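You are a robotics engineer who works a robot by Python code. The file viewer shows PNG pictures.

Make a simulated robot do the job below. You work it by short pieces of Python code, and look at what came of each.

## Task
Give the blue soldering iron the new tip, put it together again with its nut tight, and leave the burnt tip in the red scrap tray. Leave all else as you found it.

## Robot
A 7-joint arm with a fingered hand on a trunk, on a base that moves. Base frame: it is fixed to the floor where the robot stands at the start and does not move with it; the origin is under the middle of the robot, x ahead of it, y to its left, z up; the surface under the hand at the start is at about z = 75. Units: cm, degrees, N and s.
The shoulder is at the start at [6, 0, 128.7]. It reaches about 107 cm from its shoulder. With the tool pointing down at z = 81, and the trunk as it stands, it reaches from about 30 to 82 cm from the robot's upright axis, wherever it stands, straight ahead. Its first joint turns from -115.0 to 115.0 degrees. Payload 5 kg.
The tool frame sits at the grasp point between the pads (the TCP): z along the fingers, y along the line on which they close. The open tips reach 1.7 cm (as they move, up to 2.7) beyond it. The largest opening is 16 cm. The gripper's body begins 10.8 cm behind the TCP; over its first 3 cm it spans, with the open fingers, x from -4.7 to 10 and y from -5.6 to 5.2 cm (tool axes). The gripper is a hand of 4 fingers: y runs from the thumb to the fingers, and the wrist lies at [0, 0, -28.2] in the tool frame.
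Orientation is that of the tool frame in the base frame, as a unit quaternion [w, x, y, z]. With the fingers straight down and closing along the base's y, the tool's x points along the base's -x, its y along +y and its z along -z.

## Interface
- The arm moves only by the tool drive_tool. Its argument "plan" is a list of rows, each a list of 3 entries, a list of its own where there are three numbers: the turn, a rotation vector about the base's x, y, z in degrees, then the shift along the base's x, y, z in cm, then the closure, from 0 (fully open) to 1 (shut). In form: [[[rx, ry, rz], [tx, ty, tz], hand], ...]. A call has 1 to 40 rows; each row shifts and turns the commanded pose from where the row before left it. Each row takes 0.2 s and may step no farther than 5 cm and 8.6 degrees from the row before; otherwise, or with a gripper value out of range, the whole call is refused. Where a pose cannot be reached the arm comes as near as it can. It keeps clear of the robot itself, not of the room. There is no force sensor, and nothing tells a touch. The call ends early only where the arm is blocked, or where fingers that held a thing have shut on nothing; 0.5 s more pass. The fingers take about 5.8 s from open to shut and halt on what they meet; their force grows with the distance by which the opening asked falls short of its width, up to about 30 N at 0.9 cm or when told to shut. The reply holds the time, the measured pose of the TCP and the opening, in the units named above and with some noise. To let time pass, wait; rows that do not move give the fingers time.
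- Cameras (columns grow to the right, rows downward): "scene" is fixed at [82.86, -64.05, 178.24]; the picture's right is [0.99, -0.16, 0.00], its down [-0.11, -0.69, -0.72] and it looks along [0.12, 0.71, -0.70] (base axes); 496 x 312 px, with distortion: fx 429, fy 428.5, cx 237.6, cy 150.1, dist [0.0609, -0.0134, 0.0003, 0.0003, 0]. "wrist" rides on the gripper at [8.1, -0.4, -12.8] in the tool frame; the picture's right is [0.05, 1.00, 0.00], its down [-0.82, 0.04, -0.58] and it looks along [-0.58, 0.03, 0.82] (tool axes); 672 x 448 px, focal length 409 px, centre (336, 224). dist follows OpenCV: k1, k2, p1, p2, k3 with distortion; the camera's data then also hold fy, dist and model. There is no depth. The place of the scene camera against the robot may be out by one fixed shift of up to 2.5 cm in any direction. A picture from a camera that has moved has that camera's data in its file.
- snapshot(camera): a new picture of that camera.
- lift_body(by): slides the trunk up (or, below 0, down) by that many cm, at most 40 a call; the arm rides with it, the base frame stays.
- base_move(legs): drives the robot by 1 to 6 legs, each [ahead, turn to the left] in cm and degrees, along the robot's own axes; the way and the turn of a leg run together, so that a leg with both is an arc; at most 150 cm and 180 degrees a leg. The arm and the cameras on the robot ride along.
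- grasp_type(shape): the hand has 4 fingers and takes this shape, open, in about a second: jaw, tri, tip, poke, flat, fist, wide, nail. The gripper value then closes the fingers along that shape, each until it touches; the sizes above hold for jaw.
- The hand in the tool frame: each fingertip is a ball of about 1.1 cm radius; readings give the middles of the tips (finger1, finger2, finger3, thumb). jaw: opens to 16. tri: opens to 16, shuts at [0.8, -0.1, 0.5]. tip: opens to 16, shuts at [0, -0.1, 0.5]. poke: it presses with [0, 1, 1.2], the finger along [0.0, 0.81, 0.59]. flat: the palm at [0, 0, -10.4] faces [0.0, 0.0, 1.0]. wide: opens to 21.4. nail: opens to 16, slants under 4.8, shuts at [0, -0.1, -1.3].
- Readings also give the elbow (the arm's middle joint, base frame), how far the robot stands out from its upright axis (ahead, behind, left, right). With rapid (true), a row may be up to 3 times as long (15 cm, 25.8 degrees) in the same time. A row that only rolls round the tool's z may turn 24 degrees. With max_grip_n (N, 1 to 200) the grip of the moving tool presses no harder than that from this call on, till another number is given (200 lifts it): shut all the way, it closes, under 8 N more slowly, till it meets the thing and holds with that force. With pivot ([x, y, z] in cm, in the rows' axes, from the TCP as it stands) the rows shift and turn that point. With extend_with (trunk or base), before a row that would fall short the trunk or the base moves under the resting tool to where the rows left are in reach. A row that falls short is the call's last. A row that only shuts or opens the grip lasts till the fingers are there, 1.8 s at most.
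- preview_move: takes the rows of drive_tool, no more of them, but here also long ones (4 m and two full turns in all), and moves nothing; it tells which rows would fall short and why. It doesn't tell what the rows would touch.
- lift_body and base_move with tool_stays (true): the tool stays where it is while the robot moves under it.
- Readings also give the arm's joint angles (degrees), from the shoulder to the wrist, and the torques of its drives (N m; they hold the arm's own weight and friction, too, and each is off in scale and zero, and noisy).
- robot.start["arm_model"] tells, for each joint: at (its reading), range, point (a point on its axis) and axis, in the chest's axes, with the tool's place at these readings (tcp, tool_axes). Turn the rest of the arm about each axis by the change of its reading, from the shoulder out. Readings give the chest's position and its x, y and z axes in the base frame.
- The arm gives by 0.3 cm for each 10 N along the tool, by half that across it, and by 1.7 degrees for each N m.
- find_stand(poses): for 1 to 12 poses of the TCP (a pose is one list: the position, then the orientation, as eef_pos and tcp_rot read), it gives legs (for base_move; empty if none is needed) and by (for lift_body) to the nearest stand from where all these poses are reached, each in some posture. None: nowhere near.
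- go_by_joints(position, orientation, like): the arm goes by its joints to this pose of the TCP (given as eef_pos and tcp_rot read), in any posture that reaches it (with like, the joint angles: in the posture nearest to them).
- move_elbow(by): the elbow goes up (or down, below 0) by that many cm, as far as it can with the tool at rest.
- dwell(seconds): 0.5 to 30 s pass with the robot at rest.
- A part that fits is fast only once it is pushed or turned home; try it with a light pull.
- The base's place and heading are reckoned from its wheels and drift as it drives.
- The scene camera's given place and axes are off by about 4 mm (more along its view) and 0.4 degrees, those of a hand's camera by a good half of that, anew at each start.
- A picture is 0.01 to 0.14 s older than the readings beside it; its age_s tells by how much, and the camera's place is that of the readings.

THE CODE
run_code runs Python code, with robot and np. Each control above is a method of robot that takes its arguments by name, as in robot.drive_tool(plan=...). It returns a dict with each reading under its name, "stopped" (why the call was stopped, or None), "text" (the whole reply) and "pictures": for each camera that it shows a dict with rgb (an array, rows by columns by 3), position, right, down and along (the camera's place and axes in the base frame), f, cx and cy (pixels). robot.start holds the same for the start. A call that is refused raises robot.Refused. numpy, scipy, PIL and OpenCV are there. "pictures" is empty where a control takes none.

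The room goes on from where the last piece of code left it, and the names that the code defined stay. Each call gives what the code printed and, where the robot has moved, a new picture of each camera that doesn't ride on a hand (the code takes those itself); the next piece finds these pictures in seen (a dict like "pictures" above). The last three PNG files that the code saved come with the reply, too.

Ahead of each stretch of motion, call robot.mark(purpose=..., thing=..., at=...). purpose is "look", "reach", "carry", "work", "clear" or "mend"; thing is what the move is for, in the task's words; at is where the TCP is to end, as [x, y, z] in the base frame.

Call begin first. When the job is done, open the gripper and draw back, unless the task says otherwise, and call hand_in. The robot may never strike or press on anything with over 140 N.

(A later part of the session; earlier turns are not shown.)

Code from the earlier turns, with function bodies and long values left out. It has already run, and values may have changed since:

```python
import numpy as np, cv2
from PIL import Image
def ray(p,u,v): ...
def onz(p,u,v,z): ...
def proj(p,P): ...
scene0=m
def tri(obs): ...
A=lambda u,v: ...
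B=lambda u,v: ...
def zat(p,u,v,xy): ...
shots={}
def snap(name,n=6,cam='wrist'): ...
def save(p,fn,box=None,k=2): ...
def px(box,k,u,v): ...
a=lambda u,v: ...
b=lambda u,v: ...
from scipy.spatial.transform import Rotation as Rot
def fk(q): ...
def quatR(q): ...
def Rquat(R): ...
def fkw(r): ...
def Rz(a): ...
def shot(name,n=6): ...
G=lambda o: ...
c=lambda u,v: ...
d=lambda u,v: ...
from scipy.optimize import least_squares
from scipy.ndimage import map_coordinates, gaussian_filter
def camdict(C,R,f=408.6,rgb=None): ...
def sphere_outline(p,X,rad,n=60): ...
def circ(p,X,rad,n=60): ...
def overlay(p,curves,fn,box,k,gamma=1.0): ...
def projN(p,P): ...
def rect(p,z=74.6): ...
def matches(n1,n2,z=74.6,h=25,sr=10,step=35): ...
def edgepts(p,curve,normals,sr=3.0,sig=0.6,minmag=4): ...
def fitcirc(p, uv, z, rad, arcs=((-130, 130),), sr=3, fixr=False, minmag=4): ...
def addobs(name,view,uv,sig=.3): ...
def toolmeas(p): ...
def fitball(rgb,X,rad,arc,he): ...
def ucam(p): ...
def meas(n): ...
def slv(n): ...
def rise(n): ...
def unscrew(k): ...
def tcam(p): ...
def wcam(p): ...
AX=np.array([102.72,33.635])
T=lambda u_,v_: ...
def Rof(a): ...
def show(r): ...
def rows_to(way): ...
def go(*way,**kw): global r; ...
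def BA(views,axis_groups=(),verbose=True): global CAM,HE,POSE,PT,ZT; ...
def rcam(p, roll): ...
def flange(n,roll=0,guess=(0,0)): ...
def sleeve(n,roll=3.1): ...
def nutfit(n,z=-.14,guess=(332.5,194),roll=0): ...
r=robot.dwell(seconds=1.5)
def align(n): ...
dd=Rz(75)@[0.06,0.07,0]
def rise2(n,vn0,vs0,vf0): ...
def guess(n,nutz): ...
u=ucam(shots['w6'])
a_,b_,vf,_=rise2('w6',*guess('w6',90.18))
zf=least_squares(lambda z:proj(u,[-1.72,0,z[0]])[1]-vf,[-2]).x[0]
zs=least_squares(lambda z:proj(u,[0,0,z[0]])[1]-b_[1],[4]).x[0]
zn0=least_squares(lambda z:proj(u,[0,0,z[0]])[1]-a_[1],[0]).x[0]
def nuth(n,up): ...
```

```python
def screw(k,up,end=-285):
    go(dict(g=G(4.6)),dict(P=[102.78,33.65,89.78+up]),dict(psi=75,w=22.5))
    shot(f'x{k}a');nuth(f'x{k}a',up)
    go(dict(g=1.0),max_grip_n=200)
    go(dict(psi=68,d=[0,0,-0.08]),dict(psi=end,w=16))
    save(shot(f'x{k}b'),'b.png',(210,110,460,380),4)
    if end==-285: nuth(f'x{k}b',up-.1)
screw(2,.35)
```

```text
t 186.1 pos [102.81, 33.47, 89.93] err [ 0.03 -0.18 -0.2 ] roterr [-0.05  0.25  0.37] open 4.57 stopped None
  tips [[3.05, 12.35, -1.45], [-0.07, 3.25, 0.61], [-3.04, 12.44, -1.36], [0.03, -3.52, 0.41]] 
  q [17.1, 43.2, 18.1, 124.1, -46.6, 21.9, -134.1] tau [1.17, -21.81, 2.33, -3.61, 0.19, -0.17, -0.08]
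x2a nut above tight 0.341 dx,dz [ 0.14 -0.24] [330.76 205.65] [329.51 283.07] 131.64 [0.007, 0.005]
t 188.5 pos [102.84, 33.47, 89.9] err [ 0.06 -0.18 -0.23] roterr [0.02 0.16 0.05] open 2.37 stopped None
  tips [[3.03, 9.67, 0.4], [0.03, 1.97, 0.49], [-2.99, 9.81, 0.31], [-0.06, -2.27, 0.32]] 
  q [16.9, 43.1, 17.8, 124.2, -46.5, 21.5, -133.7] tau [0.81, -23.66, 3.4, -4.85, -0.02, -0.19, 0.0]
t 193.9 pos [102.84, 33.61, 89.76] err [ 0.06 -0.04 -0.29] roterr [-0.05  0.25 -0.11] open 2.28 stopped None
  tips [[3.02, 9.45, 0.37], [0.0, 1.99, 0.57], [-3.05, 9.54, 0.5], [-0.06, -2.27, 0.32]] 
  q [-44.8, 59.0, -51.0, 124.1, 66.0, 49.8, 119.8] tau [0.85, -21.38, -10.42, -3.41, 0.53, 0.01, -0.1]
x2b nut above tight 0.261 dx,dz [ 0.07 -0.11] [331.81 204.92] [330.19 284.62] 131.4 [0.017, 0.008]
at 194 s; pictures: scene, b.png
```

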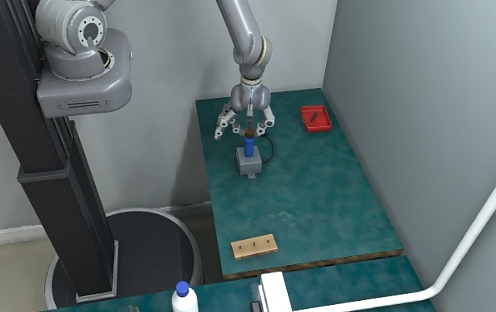

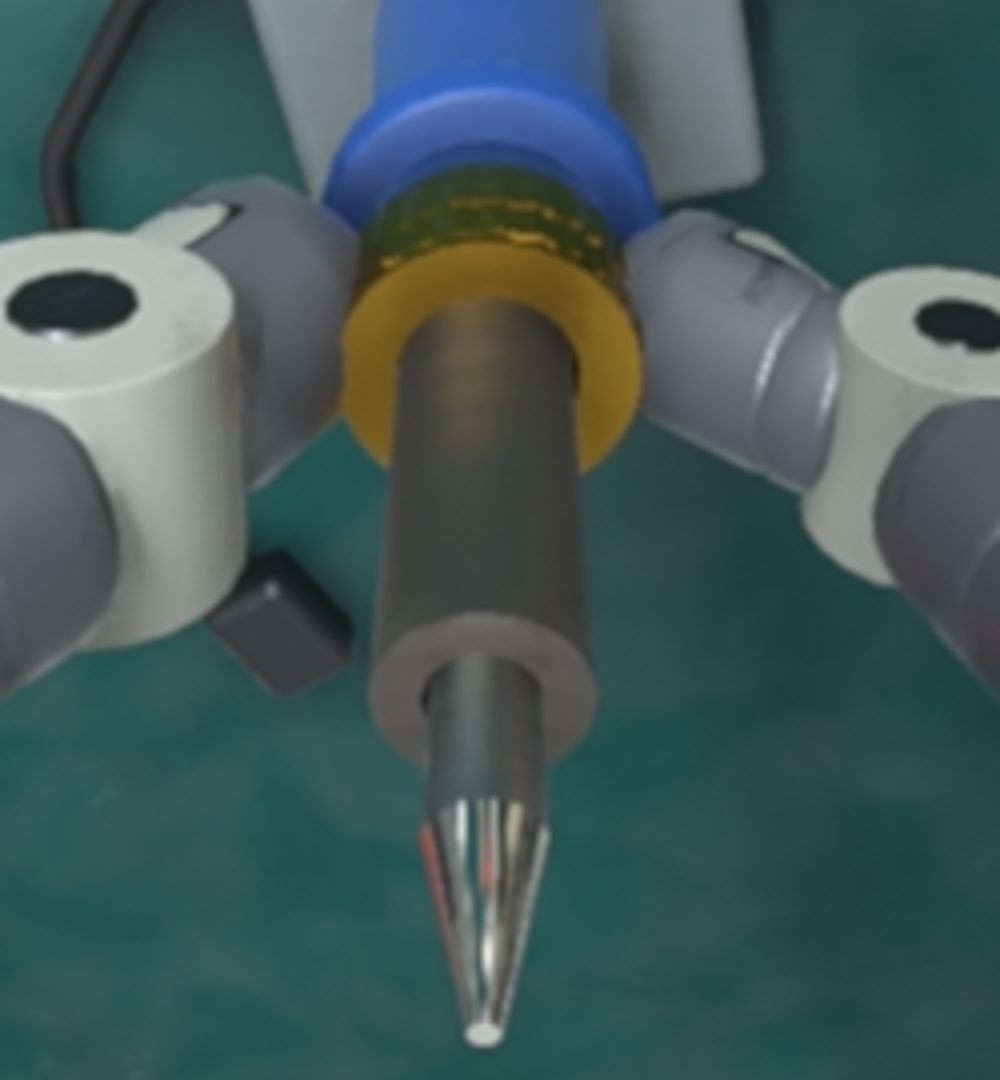

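```python
def screw(k,up,end=-285):
    go(dict(g=G(4.6)),dict(P=[102.77,33.70,89.88+up]),dict(psi=75,w=22.5))
    shot(f'x{k}a');nuth(f'x{k}a',up)
    go(dict(g=1.0),max_grip_n=200)
    go(dict(psi=68,d=[0,-0.04,-0.12]),dict(psi=end,w=16))
    save(shot(f'x{k}b'),'b.png',(210,110,460,380),4)
    if end==-285: return nuth(f'x{k}b',up-.1)
h_=screw(3,.25)
if .11<h_<.21 and abs(r['joint torques'][6])<.3: screw(4,.15)
```

```text
t 199.0 pos [102.72, 33.52, 90.1] err [-0.05 -0.18 -0.03] roterr [0.02 0.16 0.14] open 4.53 stopped None
  tips [[2.95, 12.41, -1.51], [-0.03, 3.31, 0.63], [-3.02, 12.36, -1.43], [0.05, -3.56, 0.45]] 
  q [16.4, 42.4, 17.4, 124.5, -45.3, 21.5, -134.5] tau [0.94, -21.17, 2.13, -4.42, 0.32, 0.0, 0.08]
x3a nut above tight 0.237 dx,dz [ 0.1  -0.42] [329.51 200.59] [327.14 277.71] 128.88 [0.008, 0.006]
t 200.7 pos [102.78, 33.62, 90.01] err [ 0.01 -0.08 -0.12] roterr [-0.05  0.25  0.05] open 2.17 stopped None
  tips [[3.0, 11.25, -0.56], [-0.01, 2.06, 0.67], [-2.99, 11.24, -0.41], [0.03, -2.32, 0.38]] 
  q [16.4, 42.6, 17.4, 124.3, -45.3, 21.5, -134.5] tau [1.44, -21.04, 2.63, -3.85, 0.16, 0.03, -0.18]
t 205.9 pos [102.82, 33.6, 89.99] err [ 0.05 -0.06 -0.02] roterr [-0.16  0.02 -0.53] open 2.13 stopped None
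  tips [[3.02, 9.54, 0.36], [-0.01, 2.06, 0.67], [-3.0, 9.35, 0.47], [0.03, -2.32, 0.38]] 
  q [-45.1, 58.9, -51.1, 124.3, 66.4, 49.6, 120.1] tau [0.52, -20.46, -8.14, -1.8, -0.3, 0.39, 0.04]
x3b nut above tight 0.141 dx,dz [ 0.08 -0.25] [331.93 201.29] [330.21 281.4 ] 130.14 [0.011, 0.007]
t 210.8 pos [102.76, 33.55, 89.95] err [-0.01 -0.15 -0.08] roterr [-0.11 -0.23  0.21] open 4.67 stopped None
  tips [[2.98, 12.29, -1.33], [0.04, 3.35, 0.55], [-3.02, 12.16, -1.25], [0.0, -3.66, 0.32]] 
  q [15.9, 42.6, 17.0, 124.5, -45.3, 20.9, -134.2] tau [0.88, -21.54, 2.0, -4.04, 0.06, -0.12, 0.03]
x4a nut above tight 0.151 dx,dz [-0.02 -0.3 ] [330.79 198.37] [328.35 277.49] 127.27 [0.01, 0.006]
t 212.9 pos [102.62, 33.79, 89.85] err [-0.15  0.09 -0.18] roterr [-0.07  0.09  0.05] open 2.34 stopped None
  tips [[2.99, 10.47, 0.02], [0.0, 1.89, 0.58], [-3.07, 10.71, -0.09], [0.02, -2.38, 0.3]] 
  q [16.0, 42.8, 17.1, 124.3, -45.2, 21.1, -134.4] tau [0.57, -22.14, 3.28, -4.18, -0.02, -0.17, -0.07]
t 218.4 pos [102.69, 33.6, 89.67] err [-0.08 -0.06 -0.24] roterr [ 0.04  0.32 -0.02] open 2.35 stopped None
  tips [[3.03, 9.49, 0.59], [0.0, 1.89, 0.58], [-2.99, 9.45, 0.39], [0.02, -2.38, 0.3]] 
  q [-45.4, 59.4, -51.5, 124.2, 66.4, 50.6, 119.3] tau [1.8, -20.81, -9.71, -3.33, -0.07, -0.34, 0.09]
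x4b nut above tight 0.058 dx,dz [-0.02 -0.11] [328.99 199.75] [326.86 282.09] 129.11 [0.013, 0.007]
at 218 s; pictures: scene, b.png
```

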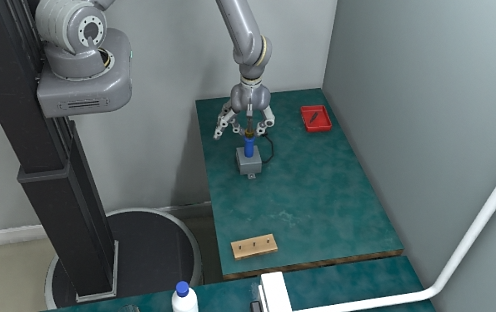

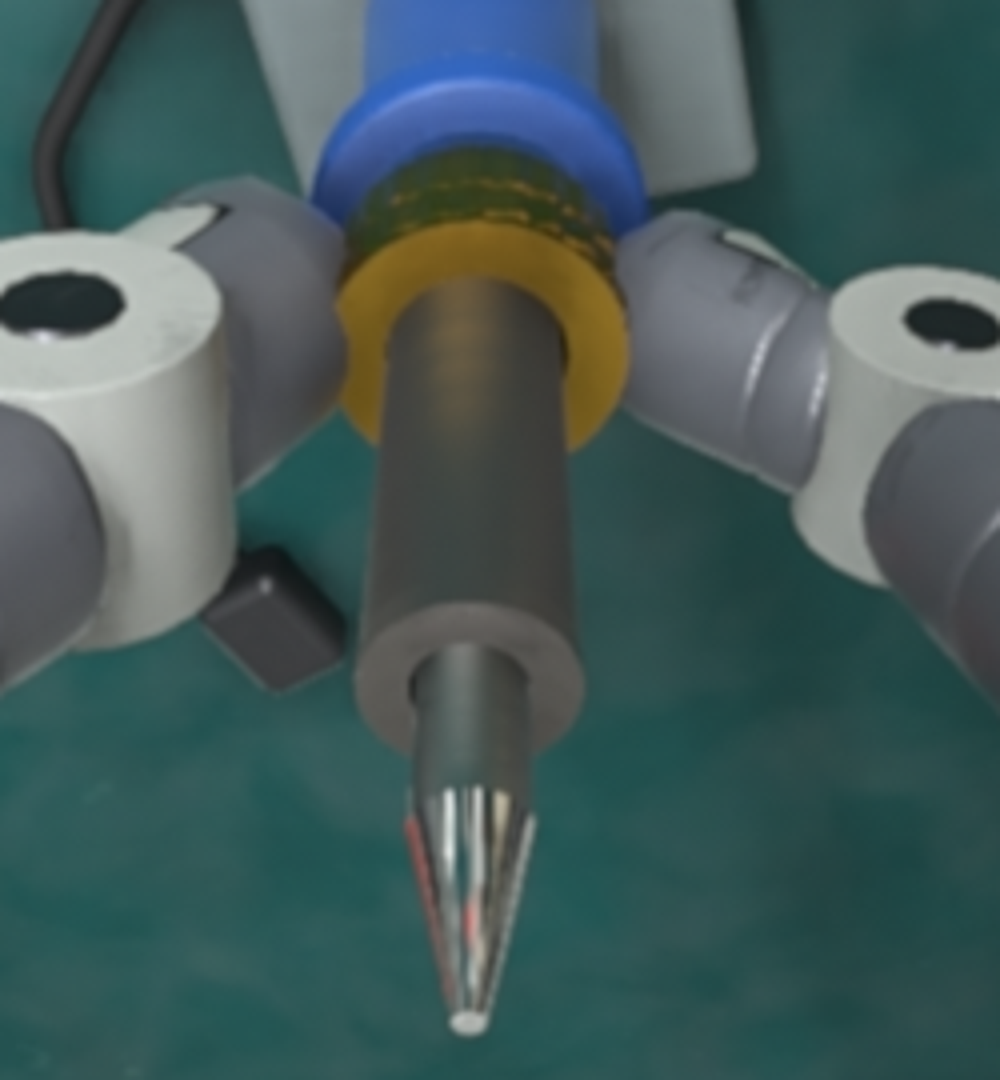

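```python
go(dict(g=G(4.6)),dict(P=[102.80,33.70,89.88]),dict(psi=75,w=22.5))
shot('x5a');nuth('x5a',.05)
go(dict(g=1.0));shot('x5g')
go(dict(psi=68,d=[0,-0.03,-0.08]),dict(psi=-30,w=14))
save(shot('x5b'),'b.png',(260,120,400,240),7)
```

```text
t 223.3 pos [102.73, 33.56, 89.7] err [-0.07 -0.14 -0.18] roterr [0.25 0.05 0.37] open 4.54 stopped None
  tips [[2.97, 12.47, -1.41], [0.02, 3.38, 0.53], [-3.06, 12.18, -1.19], [0.05, -3.54, 0.33]] 
  q [16.2, 42.8, 17.1, 124.4, -44.9, 20.8, -135.0] tau [0.67, -20.92, 1.89, -3.34, 0.09, -0.12, -0.14]
x5a nut above tight 0.059 dx,dz [ 0.  -0.1] [330.14 200.48] [327.87 282.98] 129.8 [0.012, 0.004]
t 225.0 pos [102.68, 33.52, 89.71] err [-0.12 -0.18 -0.17] roterr [ 0.16 -0.02 -0.11] open 2.28 stopped None
  tips [[2.98, 11.31, -0.61], [-0.05, 1.98, 0.48], [-3.09, 10.99, -0.25], [0.06, -2.33, 0.42]] 
  q [16.1, 42.9, 17.0, 124.3, -44.6, 20.7, -134.7] tau [0.87, -20.67, 2.67, -3.71, 0.28, 0.15, -0.12]
t 227.1 pos [103.79, 33.04, 89.84] err [ 0.99 -0.63  0.04] roterr [ 0.15 -1.22 -0.13] open 1.91 stopped None
  tips [[3.01, 9.4, 0.49], [0.03, 1.58, 0.31], [-3.0, 9.63, 0.48], [-0.07, -2.0, 0.28]] 
  q [-0.5, 41.5, -1.8, 123.7, 1.3, 15.7, -68.9] tau [-2.5, -15.4, 6.61, 6.26, 1.17, 3.71, 0.35]
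at 227 s; pictures: scene, b.png
```

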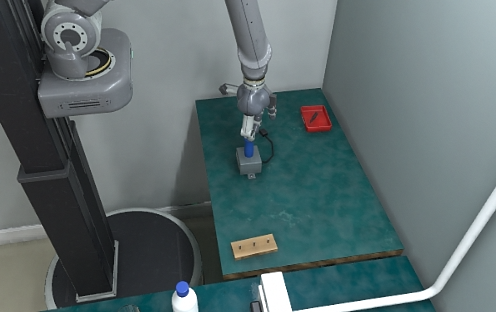

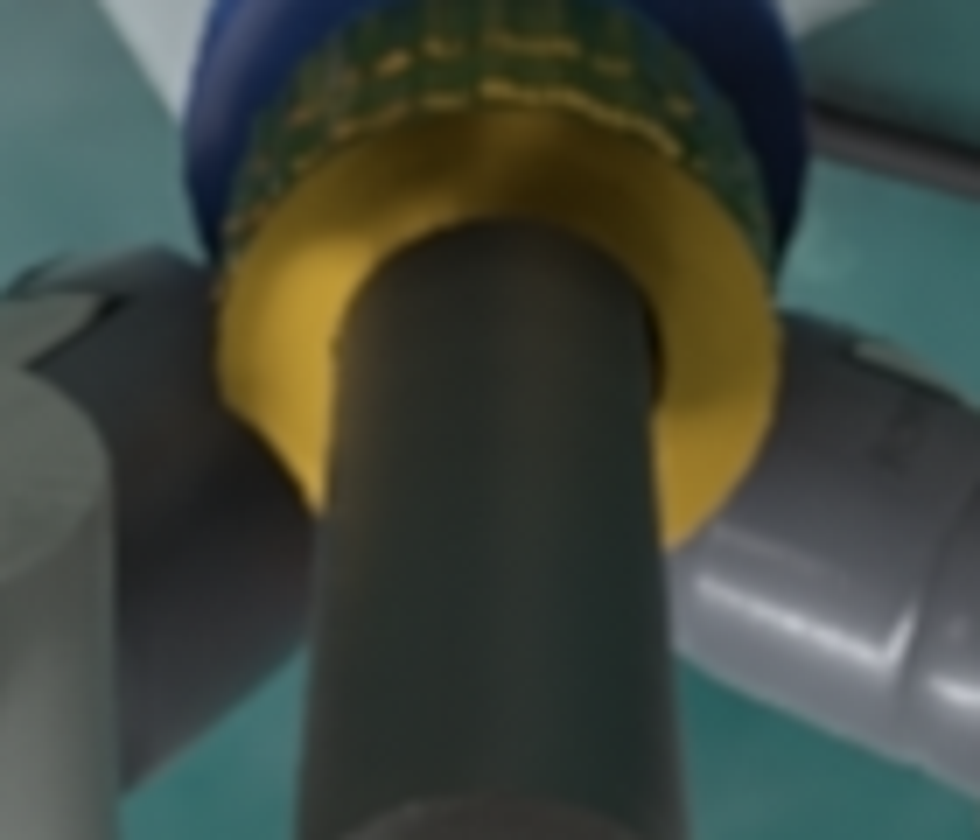

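```python
go(dict(g=G(4.8)))
save(shot('x5c',12),'b.png',(210,110,460,380),4)
save(shots['x5b'],'a.png',(210,60,460,380),3)
```

```text
t 228.6 pos [102.69, 33.68, 89.67] err [-0.11  0.01 -0.13] roterr [ 0.13 -0.39 -0.13] open 4.83 stopped None
  tips [[3.03, 12.06, -1.16], [0.09, 3.51, 0.59], [-2.94, 12.08, -1.22], [0.0, -3.68, 0.39]] 
  q [-1.0, 41.3, -1.7, 124.5, 1.5, 16.2, -68.7] tau [0.6, -21.26, -0.68, -4.01, -0.03, -0.13, -0.06]
at 229 s; pictures: scene, b.png, a.png
```

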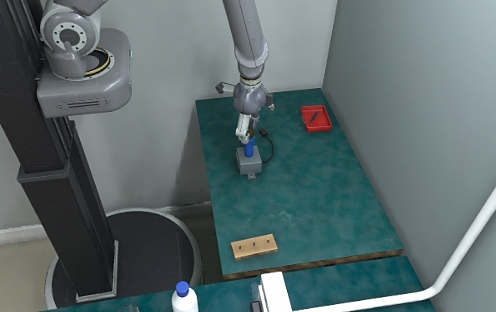

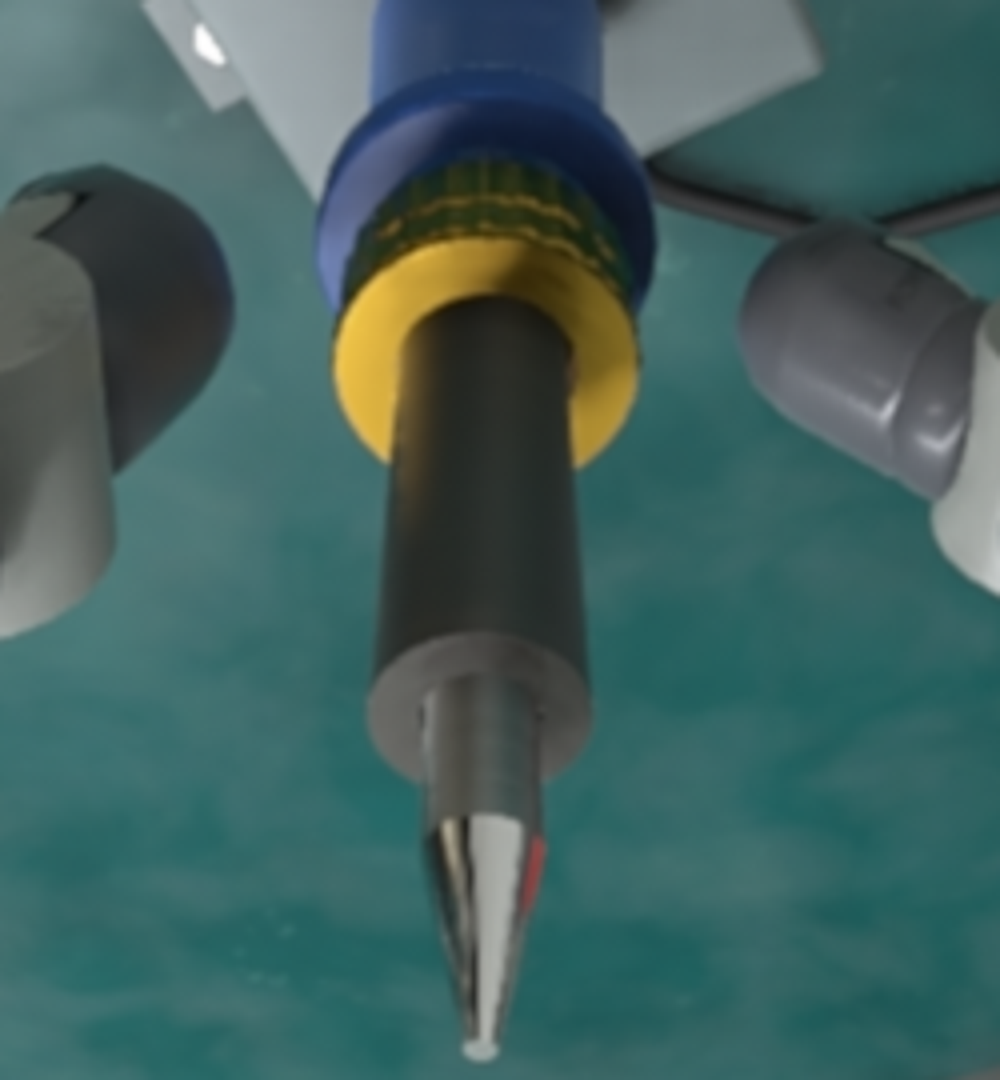

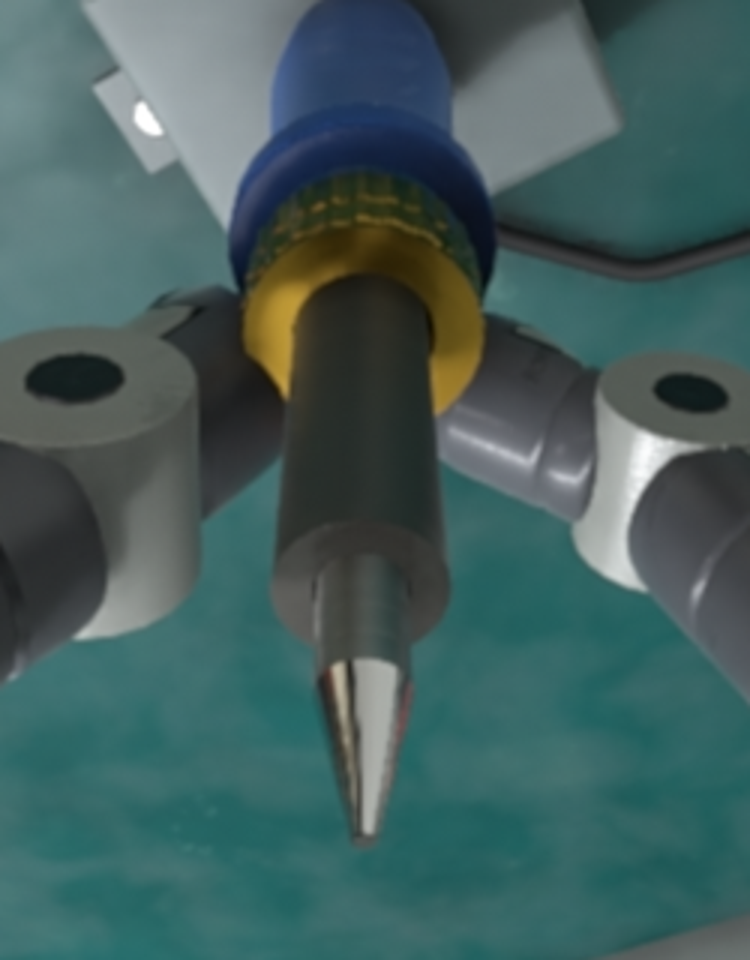

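```python
def hflange(n,up):
    p=shots[n];wc=wcam(p)
    fl=fitcirc(wc,proj(wc,[*AX,87.77]),87.77,1.81,((-104,-50),(50,104)),sr=4,fixr=False)
    nt=fitcirc(wc,proj(wc,[*AX,90.18+up]),90.18+up,1.42,((-125,125),),sr=4)
    e=Rz(p['st']['psi'])[:2,0];dx=(nt[1][:2]-fl[1][:2])@e
    print(n,'h=%.3f'%(up+dx/.626),fl[1].round(3).tolist(),round(fl[3],3),nt[1].round(3).tolist(),round(nt[3],3));return fl,nt
for n,up in (('w6',0),('w11',.1),('w14',.2),('w17',.3),('u5a',.4),('x2a',.33),('x3a',.23),('x4a',.13),('x5a',.03),('x5c',0)): o=hflange(n,up)
overlay(shots['x5c'],[o[0][2],o[1][2]],'a.png',(280,115,385,235),9,.6)
# same-yaw views: relative pose from fixed patches, then the nut's shift
def lk(im0,im1,pts,win=15):
    g0,g1=[cv2.cvtColor(i,cv2.COLOR_RGB2GRAY) for i in (im0,im1)];out=[];h_=win//2
    for (x,y) in pts:
        x,y=int(x),int(y);t_=im0[y-h_:y+h_+1,x-h_:x+h_+1].astype(np.float32);S=8
        c_=cv2.matchTemplate(im1[y-h_-S:y+h_+S+1,x-h_-S:x+h_+S+1].astype(np.float32),t_,cv2.TM_CCOEFF_NORMED)
        a_,b_=np.unravel_index(c_.argmax(),c_.shape)
        if a_ in(0,2*S) or b_ in (0,2*S) or c_.max()<.9: out.append([np.nan]*2);continue
        sub=lambda l,m_,r_:.5*(l-r_)/(l-2*m_+r_)
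        out.append([x+b_-S+sub(*c_[a_,b_-1:b_+2]),y+a_-S+sub(*c_[a_-1:a_+2,b_])])
    return np.array(out)
c6=wcam(shots['w6'])
fx=[((281,265),75.7),((247,103),75.3),((231,68),75),((256,50),79.8),((383,20),79.8),((401,153),79.8),((213,28),75),((176,352),75),((235,125),75.3)]
P3=np.array([onz(c6,*uv,z) for uv,z in fx])
def hrel(n,up):
    p=shots[n];uv=lk(shots['w6']['rgb'],p['rgb'],[f_[0] for f_ in fx],21);ok=~np.isnan(uv[:,0])
    def circs(n,up):
        wc=wcam(shots[n]);q_=dict(wc);q_['rgb']=np.repeat(wc['rgb'][...,:1],3,2)
        return fitcirc(q_,proj(wc,[*AX,87.77]),87.77,1.72,((-40,40),),sr=4,fixr=True)[2],fitcirc(wc,proj(wc,[*AX,90.18+up]),90.18+up,1.42,((-125,125),),sr=4)[2]
    def cen(c_,E,z,rad=None):
        W=np.array([onz(c_,*e,z)[:2] for e in E]);return least_squares(lambda x:np.linalg.norm(W-x[:2],axis=1)-(rad or x[2]),[*AX,1.4]).x[:2]
    e=Rz(75)[:2,0];F6,N6=circs('w6',0);F,N=circs(n,up);f6=cen(c6,F6,87.77,1.72)@e;n6=cen(c6,N6,90.18)@e
    R6=np.array([c6['right'],c6['down'],c6['along']]).T
    cam=lambda x:camdict(c6['position']+x[:3],Rot.from_rotvec(x[3:],degrees=True).as_matrix()@R6,c6['f'])
    f=least_squares(lambda x:np.r_[((projN(cam(x),P3)[0]-uv)[ok]/.12).ravel(),(cen(cam(x),F,87.77,1.72)@e-f6)/.004,x[3:]/.3],np.zeros(6),diff_step=None,x_scale=.1,loss='soft_l1')
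    print(n,ok.sum(),f.x,'h=%.3f'%(up+(cen(cam(f.x),N,90.18+up)@e-n6)/.626))
for n,up in (('w11',.1),('w14',.2),('w17',.3),('u5a',.4),('x2a',.33),('x3a',.23),('x4a',.13),('x5a',.03)): hrel(n,up)
```

```text
w6 h=0.142 [102.676, 33.561, 1.788] 0.024 [102.703, 33.646, 1.409] 0.008
w11 h=0.121 [102.799, 33.474, 1.797] 0.018 [102.789, 33.49, 1.406] 0.007
w14 h=0.242 [102.727, 33.633, 1.803] 0.023 [102.728, 33.661, 1.414] 0.009
w17 h=0.337 [102.712, 33.473, 1.791] 0.024 [102.716, 33.496, 1.406] 0.008
u5a h=0.495 [102.763, 33.529, 1.799] 0.024 [102.774, 33.587, 1.41] 0.008
x2a h=0.404 [102.721, 33.569, 1.815] 0.022 [102.727, 33.615, 1.411] 0.007
x3a h=0.213 [102.778, 33.648, 1.816] 0.016 [102.767, 33.64, 1.41] 0.008
x4a h=0.102 [102.72, 33.582, 1.814] 0.018 [102.705, 33.568, 1.408] 0.008
x5a h=-0.009 [102.721, 33.546, 1.81] 0.018 [102.708, 33.524, 1.397] 0.006
x5c h=0.232 [102.558, 33.678, 1.771] 0.026 [102.685, 33.608, 1.41] 0.014
w11 9 [-0.02  0.04  0.11  0.1  -0.08 -0.29] h=0.096
w14 9 [-0.09  0.06  0.15 -0.13 -0.03 -0.47] h=0.193
w17 9 [-0.06  0.05  0.18 -0.01  0.08 -0.31] h=0.297
u5a 9 [-0.04  0.09  0.45 -0.06  0.08 -0.39] h=0.393
x2a 8 [ 0.11 -0.04  0.11 -0.15  0.42  0.47] h=0.295
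x3a 9 [-0.02  0.03  0.3  -0.2   0.15  0.17] h=0.198
x4a 9 [ 0.02  0.12  0.2  -0.23 -0.05  0.41] h=0.101
x5a 9 [ 0.01  0.   -0.01  0.12  0.01  0.39] h=-0.006
at 229 s; pictures: a.png
```

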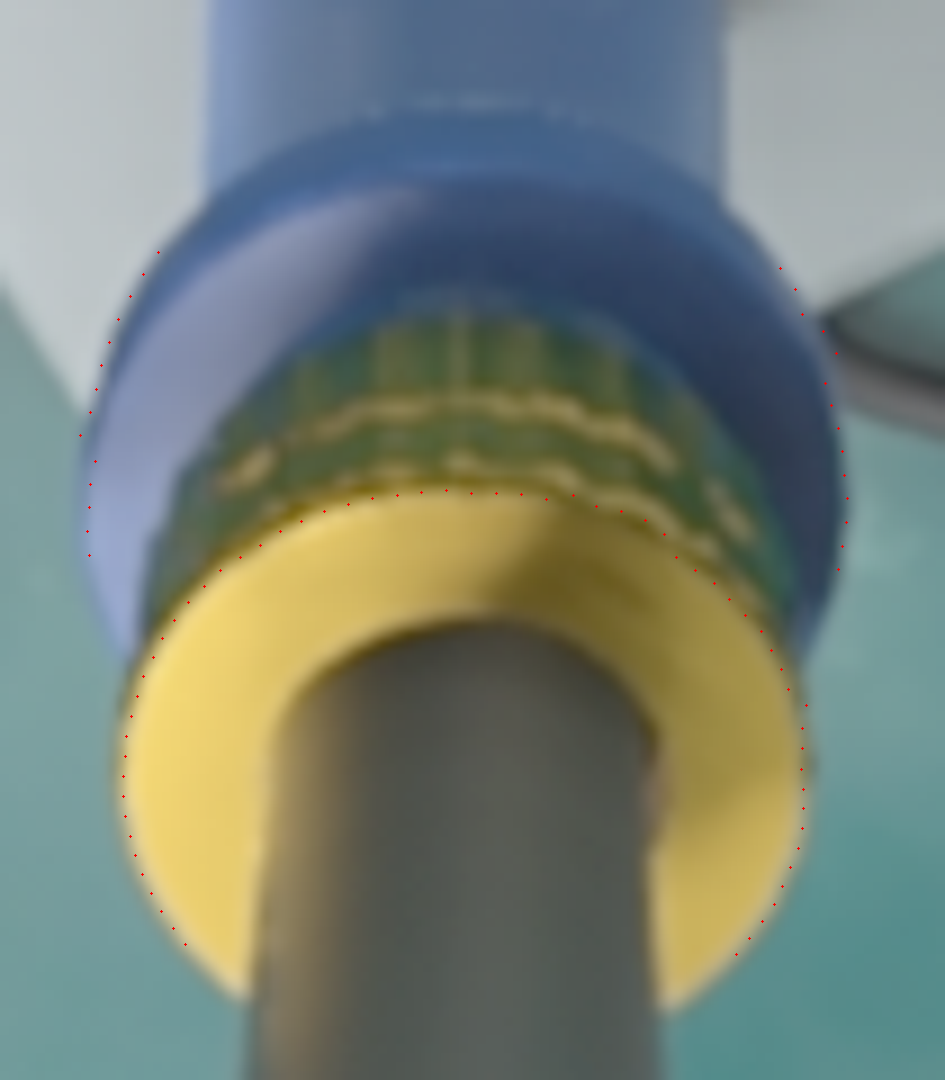

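```python
robot.mark(purpose="work",thing="nut (check that it is tight)",at=[102.72,33.63,89.8])
go(dict(g=1.0));shot('y1')
go(dict(psi=-38,w=2.7));shot('y2')
go(dict(d=[0,0,0.3],n=2));shot('y3')
Image.fromarray(np.vstack([shots[n]['rgb'][135:205,262:402] for n in ('y1','y2','y3')])).resize((840,1260),Image.BICUBIC).save('a.png')
```

```text
t 230.5 pos [102.65, 33.51, 89.7] err [-0.15 -0.16 -0.1 ] roterr [ 0.27 -0.31 -0.13] open 2.25 stopped None
  tips [[3.03, 10.91, -0.23], [0.05, 2.12, 0.66], [-3.02, 10.91, -0.27], [-0.03, -2.26, 0.42]] 
  q [-0.8, 41.4, -1.6, 124.5, 1.5, 16.0, -68.8] tau [1.17, -22.96, 0.11, -4.66, 0.2, -0.18, -0.1]
t 231.5 pos [102.64, 33.51, 89.72] err [-0.16 -0.16 -0.08] roterr [ 0.25 -0.33  0.44] open 2.26 stopped None
  tips [[2.98, 9.7, 0.42], [0.05, 2.12, 0.66], [-3.02, 9.43, 0.39], [-0.03, -2.26, 0.42]] 
  q [-2.0, 41.4, -2.9, 124.6, 4.6, 16.1, -64.0] tau [0.29, -22.55, -0.94, -4.82, 0.56, -0.24, 0.7]
t 232.1 pos [102.72, 33.51, 89.78] err [-0.08 -0.16 -0.32] roterr [ 0.18 -0.18  0.55] open 2.25 stopped None
  tips [[2.98, 9.7, 0.42], [0.05, 2.12, 0.66], [-3.02, 9.43, 0.39], [-0.02, -2.25, 0.43]] 
  q [-2.0, 41.2, -2.9, 124.7, 4.5, 16.2, -64.1] tau [0.4, -24.88, -1.18, -5.05, 0.52, -0.19, 0.56]
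at 232 s; pictures: scene, a.png
```

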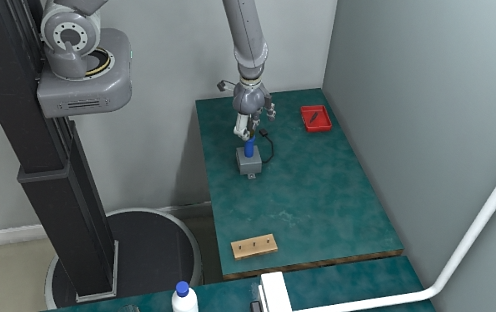

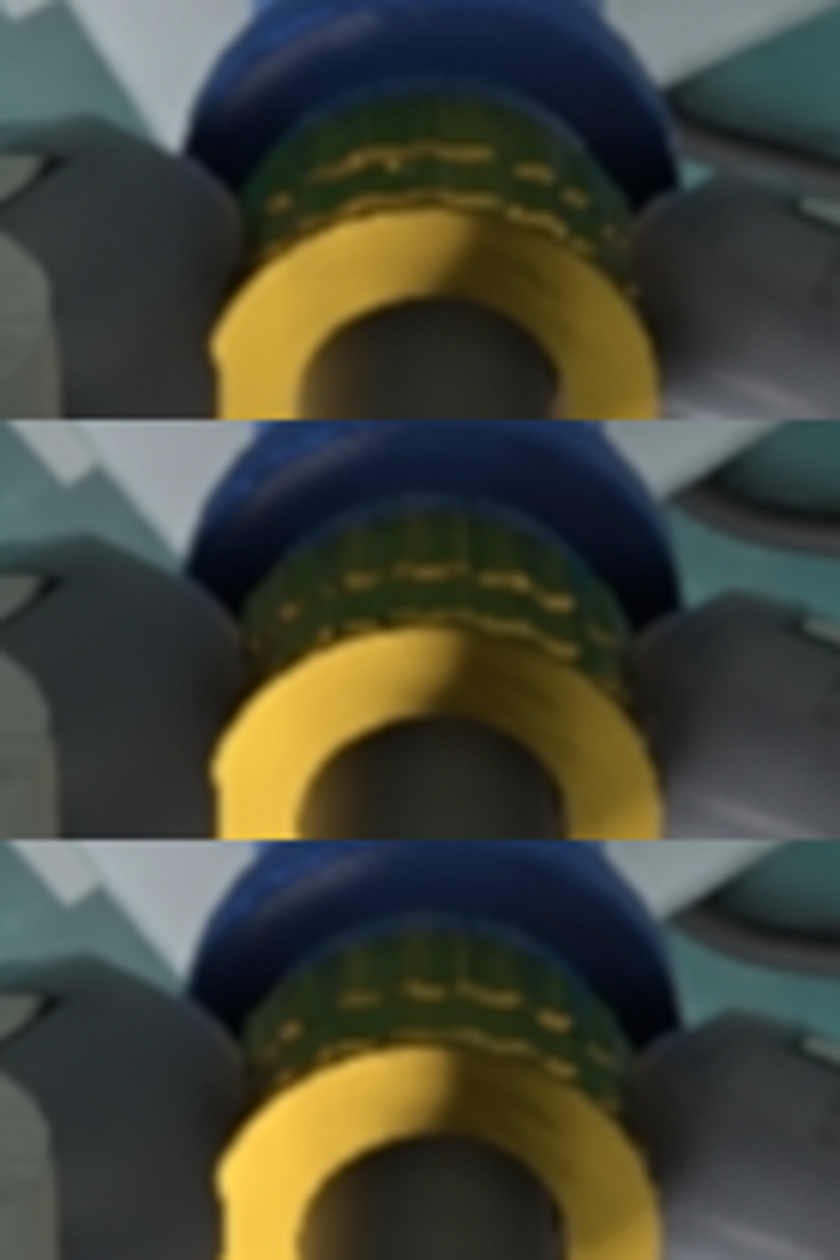

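```python
robot.mark(purpose="clear",thing="blue soldering iron",at=[92,36,108])
go(dict(g=G(5.0)));shot('z0')
go(dict(d=[0,0,11],v=1.6,g=G(9)),dict(P=[99.5,34.3,105.5],v=1.2,g=G(12)),dict(P=[92,36,108],v=1.1,g=0.0))
p=shot('z1');save(p,'a.png')
q=snap('sf',cam='scene');Image.fromarray(np.hstack([scene0[85:275,205:345],q['rgb'][85:275,205:345]])).resize((1400,950),Image.BICUBIC).save('b.png')
print('new tip top',zat(wcam(shots['x5c']),*px((210,110),4,481,1050),AX),'old',PT['oldtip'])
```

```text
t 233.6 pos [102.73, 33.53, 90.15] err [-0.07 -0.14  0.05] roterr [ 0.03 -0.25 -0.17] open 5.03 stopped None
  tips [[2.98, 12.39, -1.4], [0.01, 3.5, 0.65], [-3.02, 12.52, -1.5], [0.02, -3.75, 0.44]] 
  q [-2.4, 40.9, -3.2, 124.6, 4.6, 16.6, -63.6] tau [0.66, -21.11, -0.73, -3.58, 0.03, -0.12, -0.04]
t 238.2 pos [91.91, 35.82, 107.96] err [-0.09 -0.18 -0.04] roterr [ 0.11 -0.04 -0.17] open 15.96 stopped None
  tips [[3.02, 12.42, -1.54], [0.0, 9.04, 0.63], [-3.02, 12.52, -1.5], [0.03, -9.25, 0.35]] 
  q [-10.0, 4.1, -6.5, 143.1, -8.7, 38.1, -58.1] tau [0.64, -12.04, -0.59, -6.52, 0.19, -0.13, -0.13]
new tip top [102.69  33.58  97.35] old [102.71  33.62  97.34]
at 238 s; pictures: scene, a.png, b.png
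```

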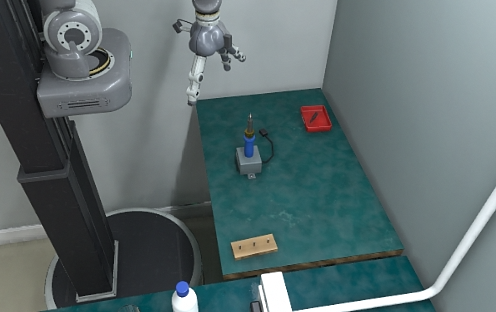

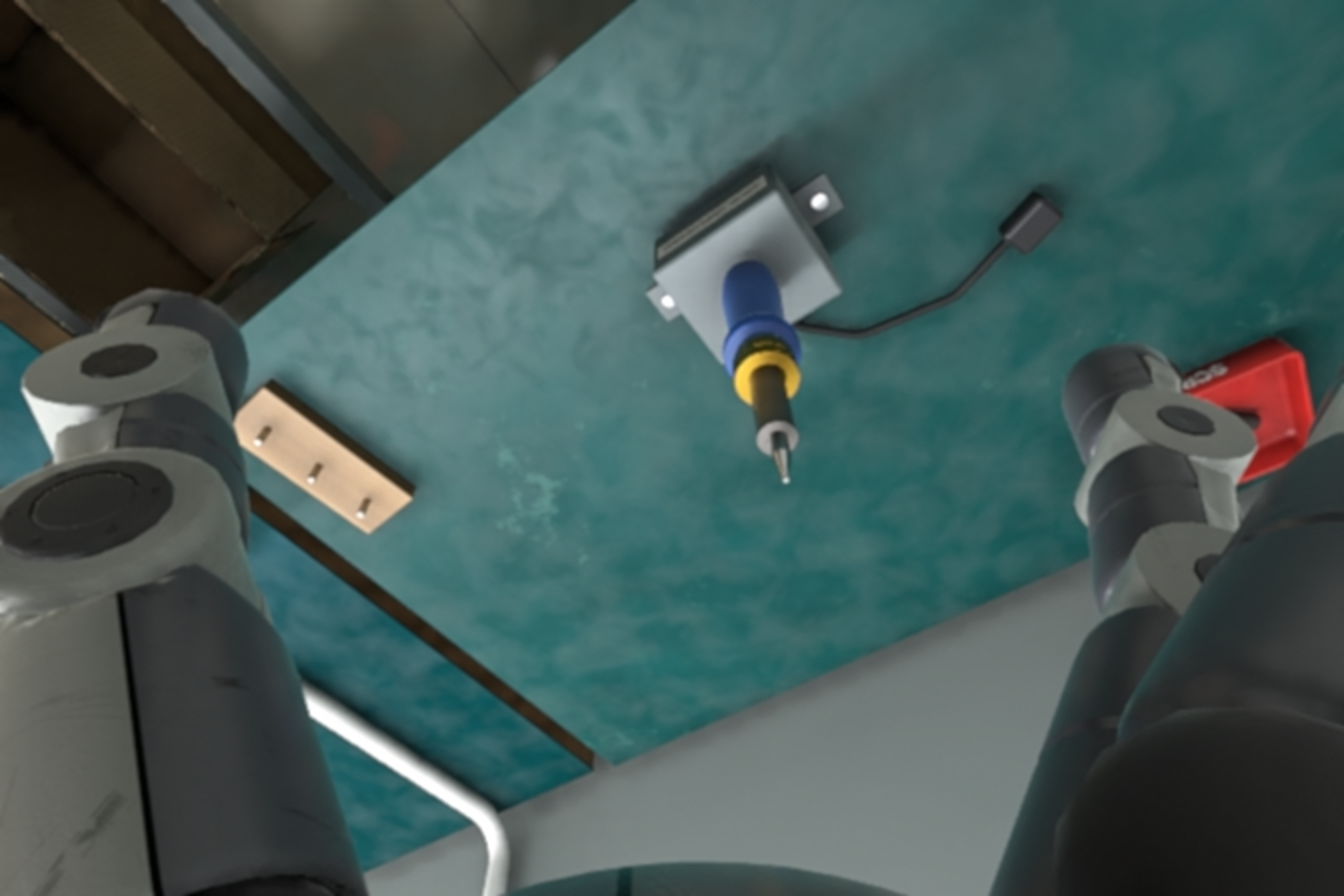

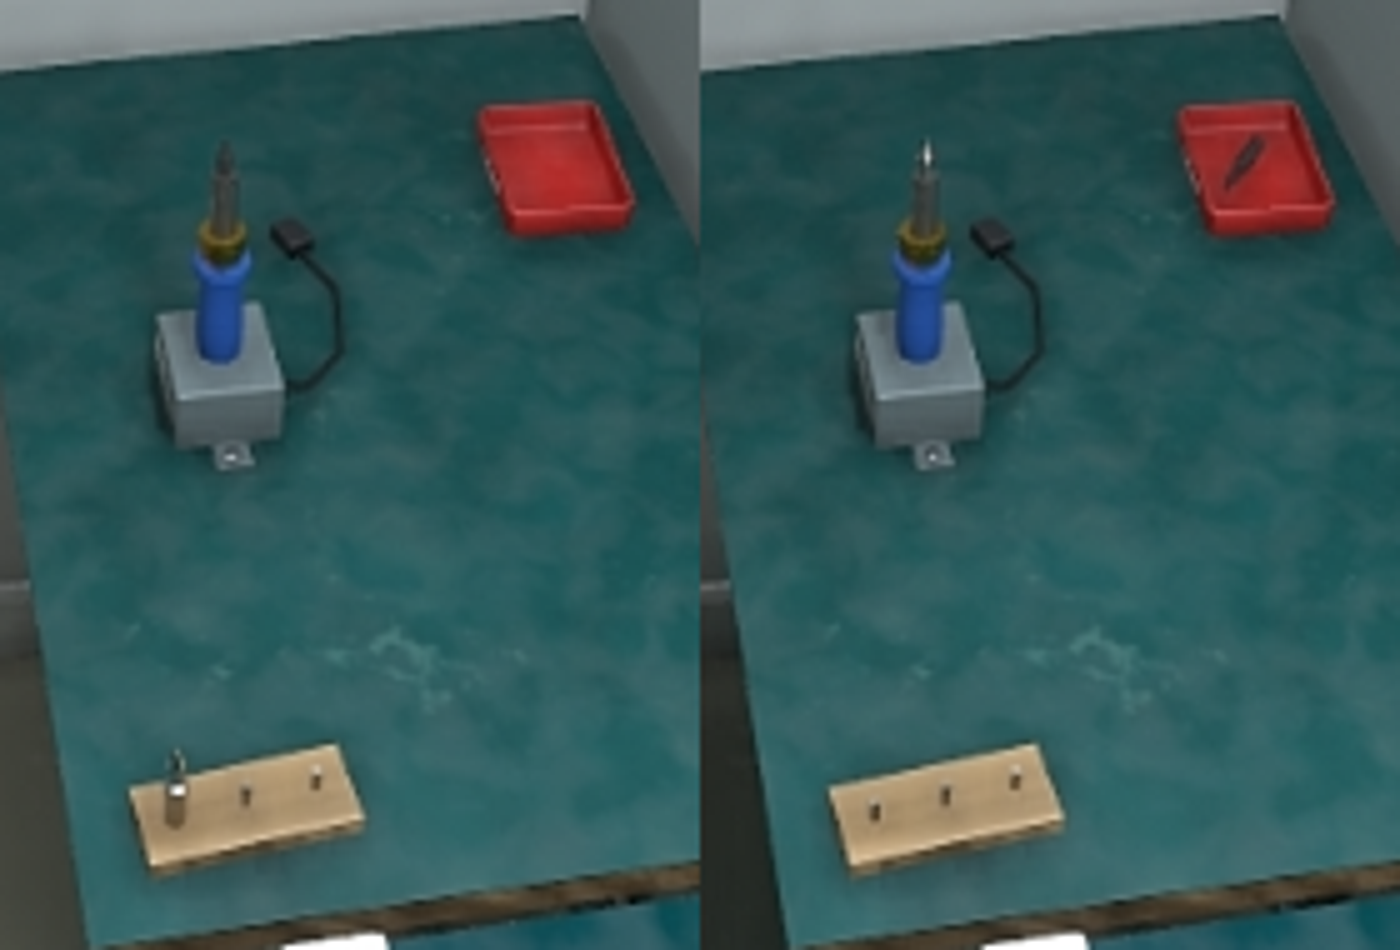

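```python
p=shot('z2',24);wc=wcam(p)
Y,Z=np.meshgrid(np.linspace(38.2,29,920),np.linspace(80.5,74.5,450))
uv,_=projN(wc,np.stack([np.full_like(Y,99.2),Y,Z],-1));uv=uv.astype(np.float32)
im=cv2.remap(p['rgb'],uv[...,0],uv[...,1],cv2.INTER_CUBIC).astype(float)
Image.fromarray(((im-30)*2.6).clip(0,255).astype(np.uint8)).save('a.png')
```

```text
at 238 s; pictures: a.png
```

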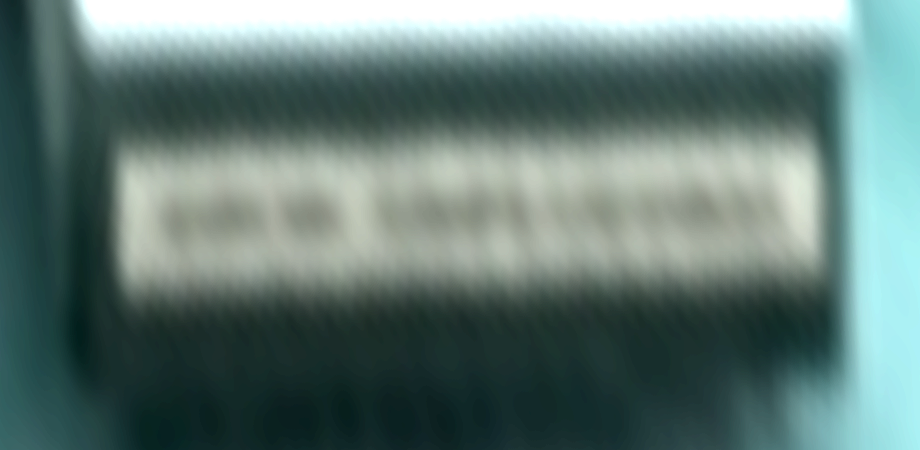

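Request:
hand_in()

```text
Handed in.
```

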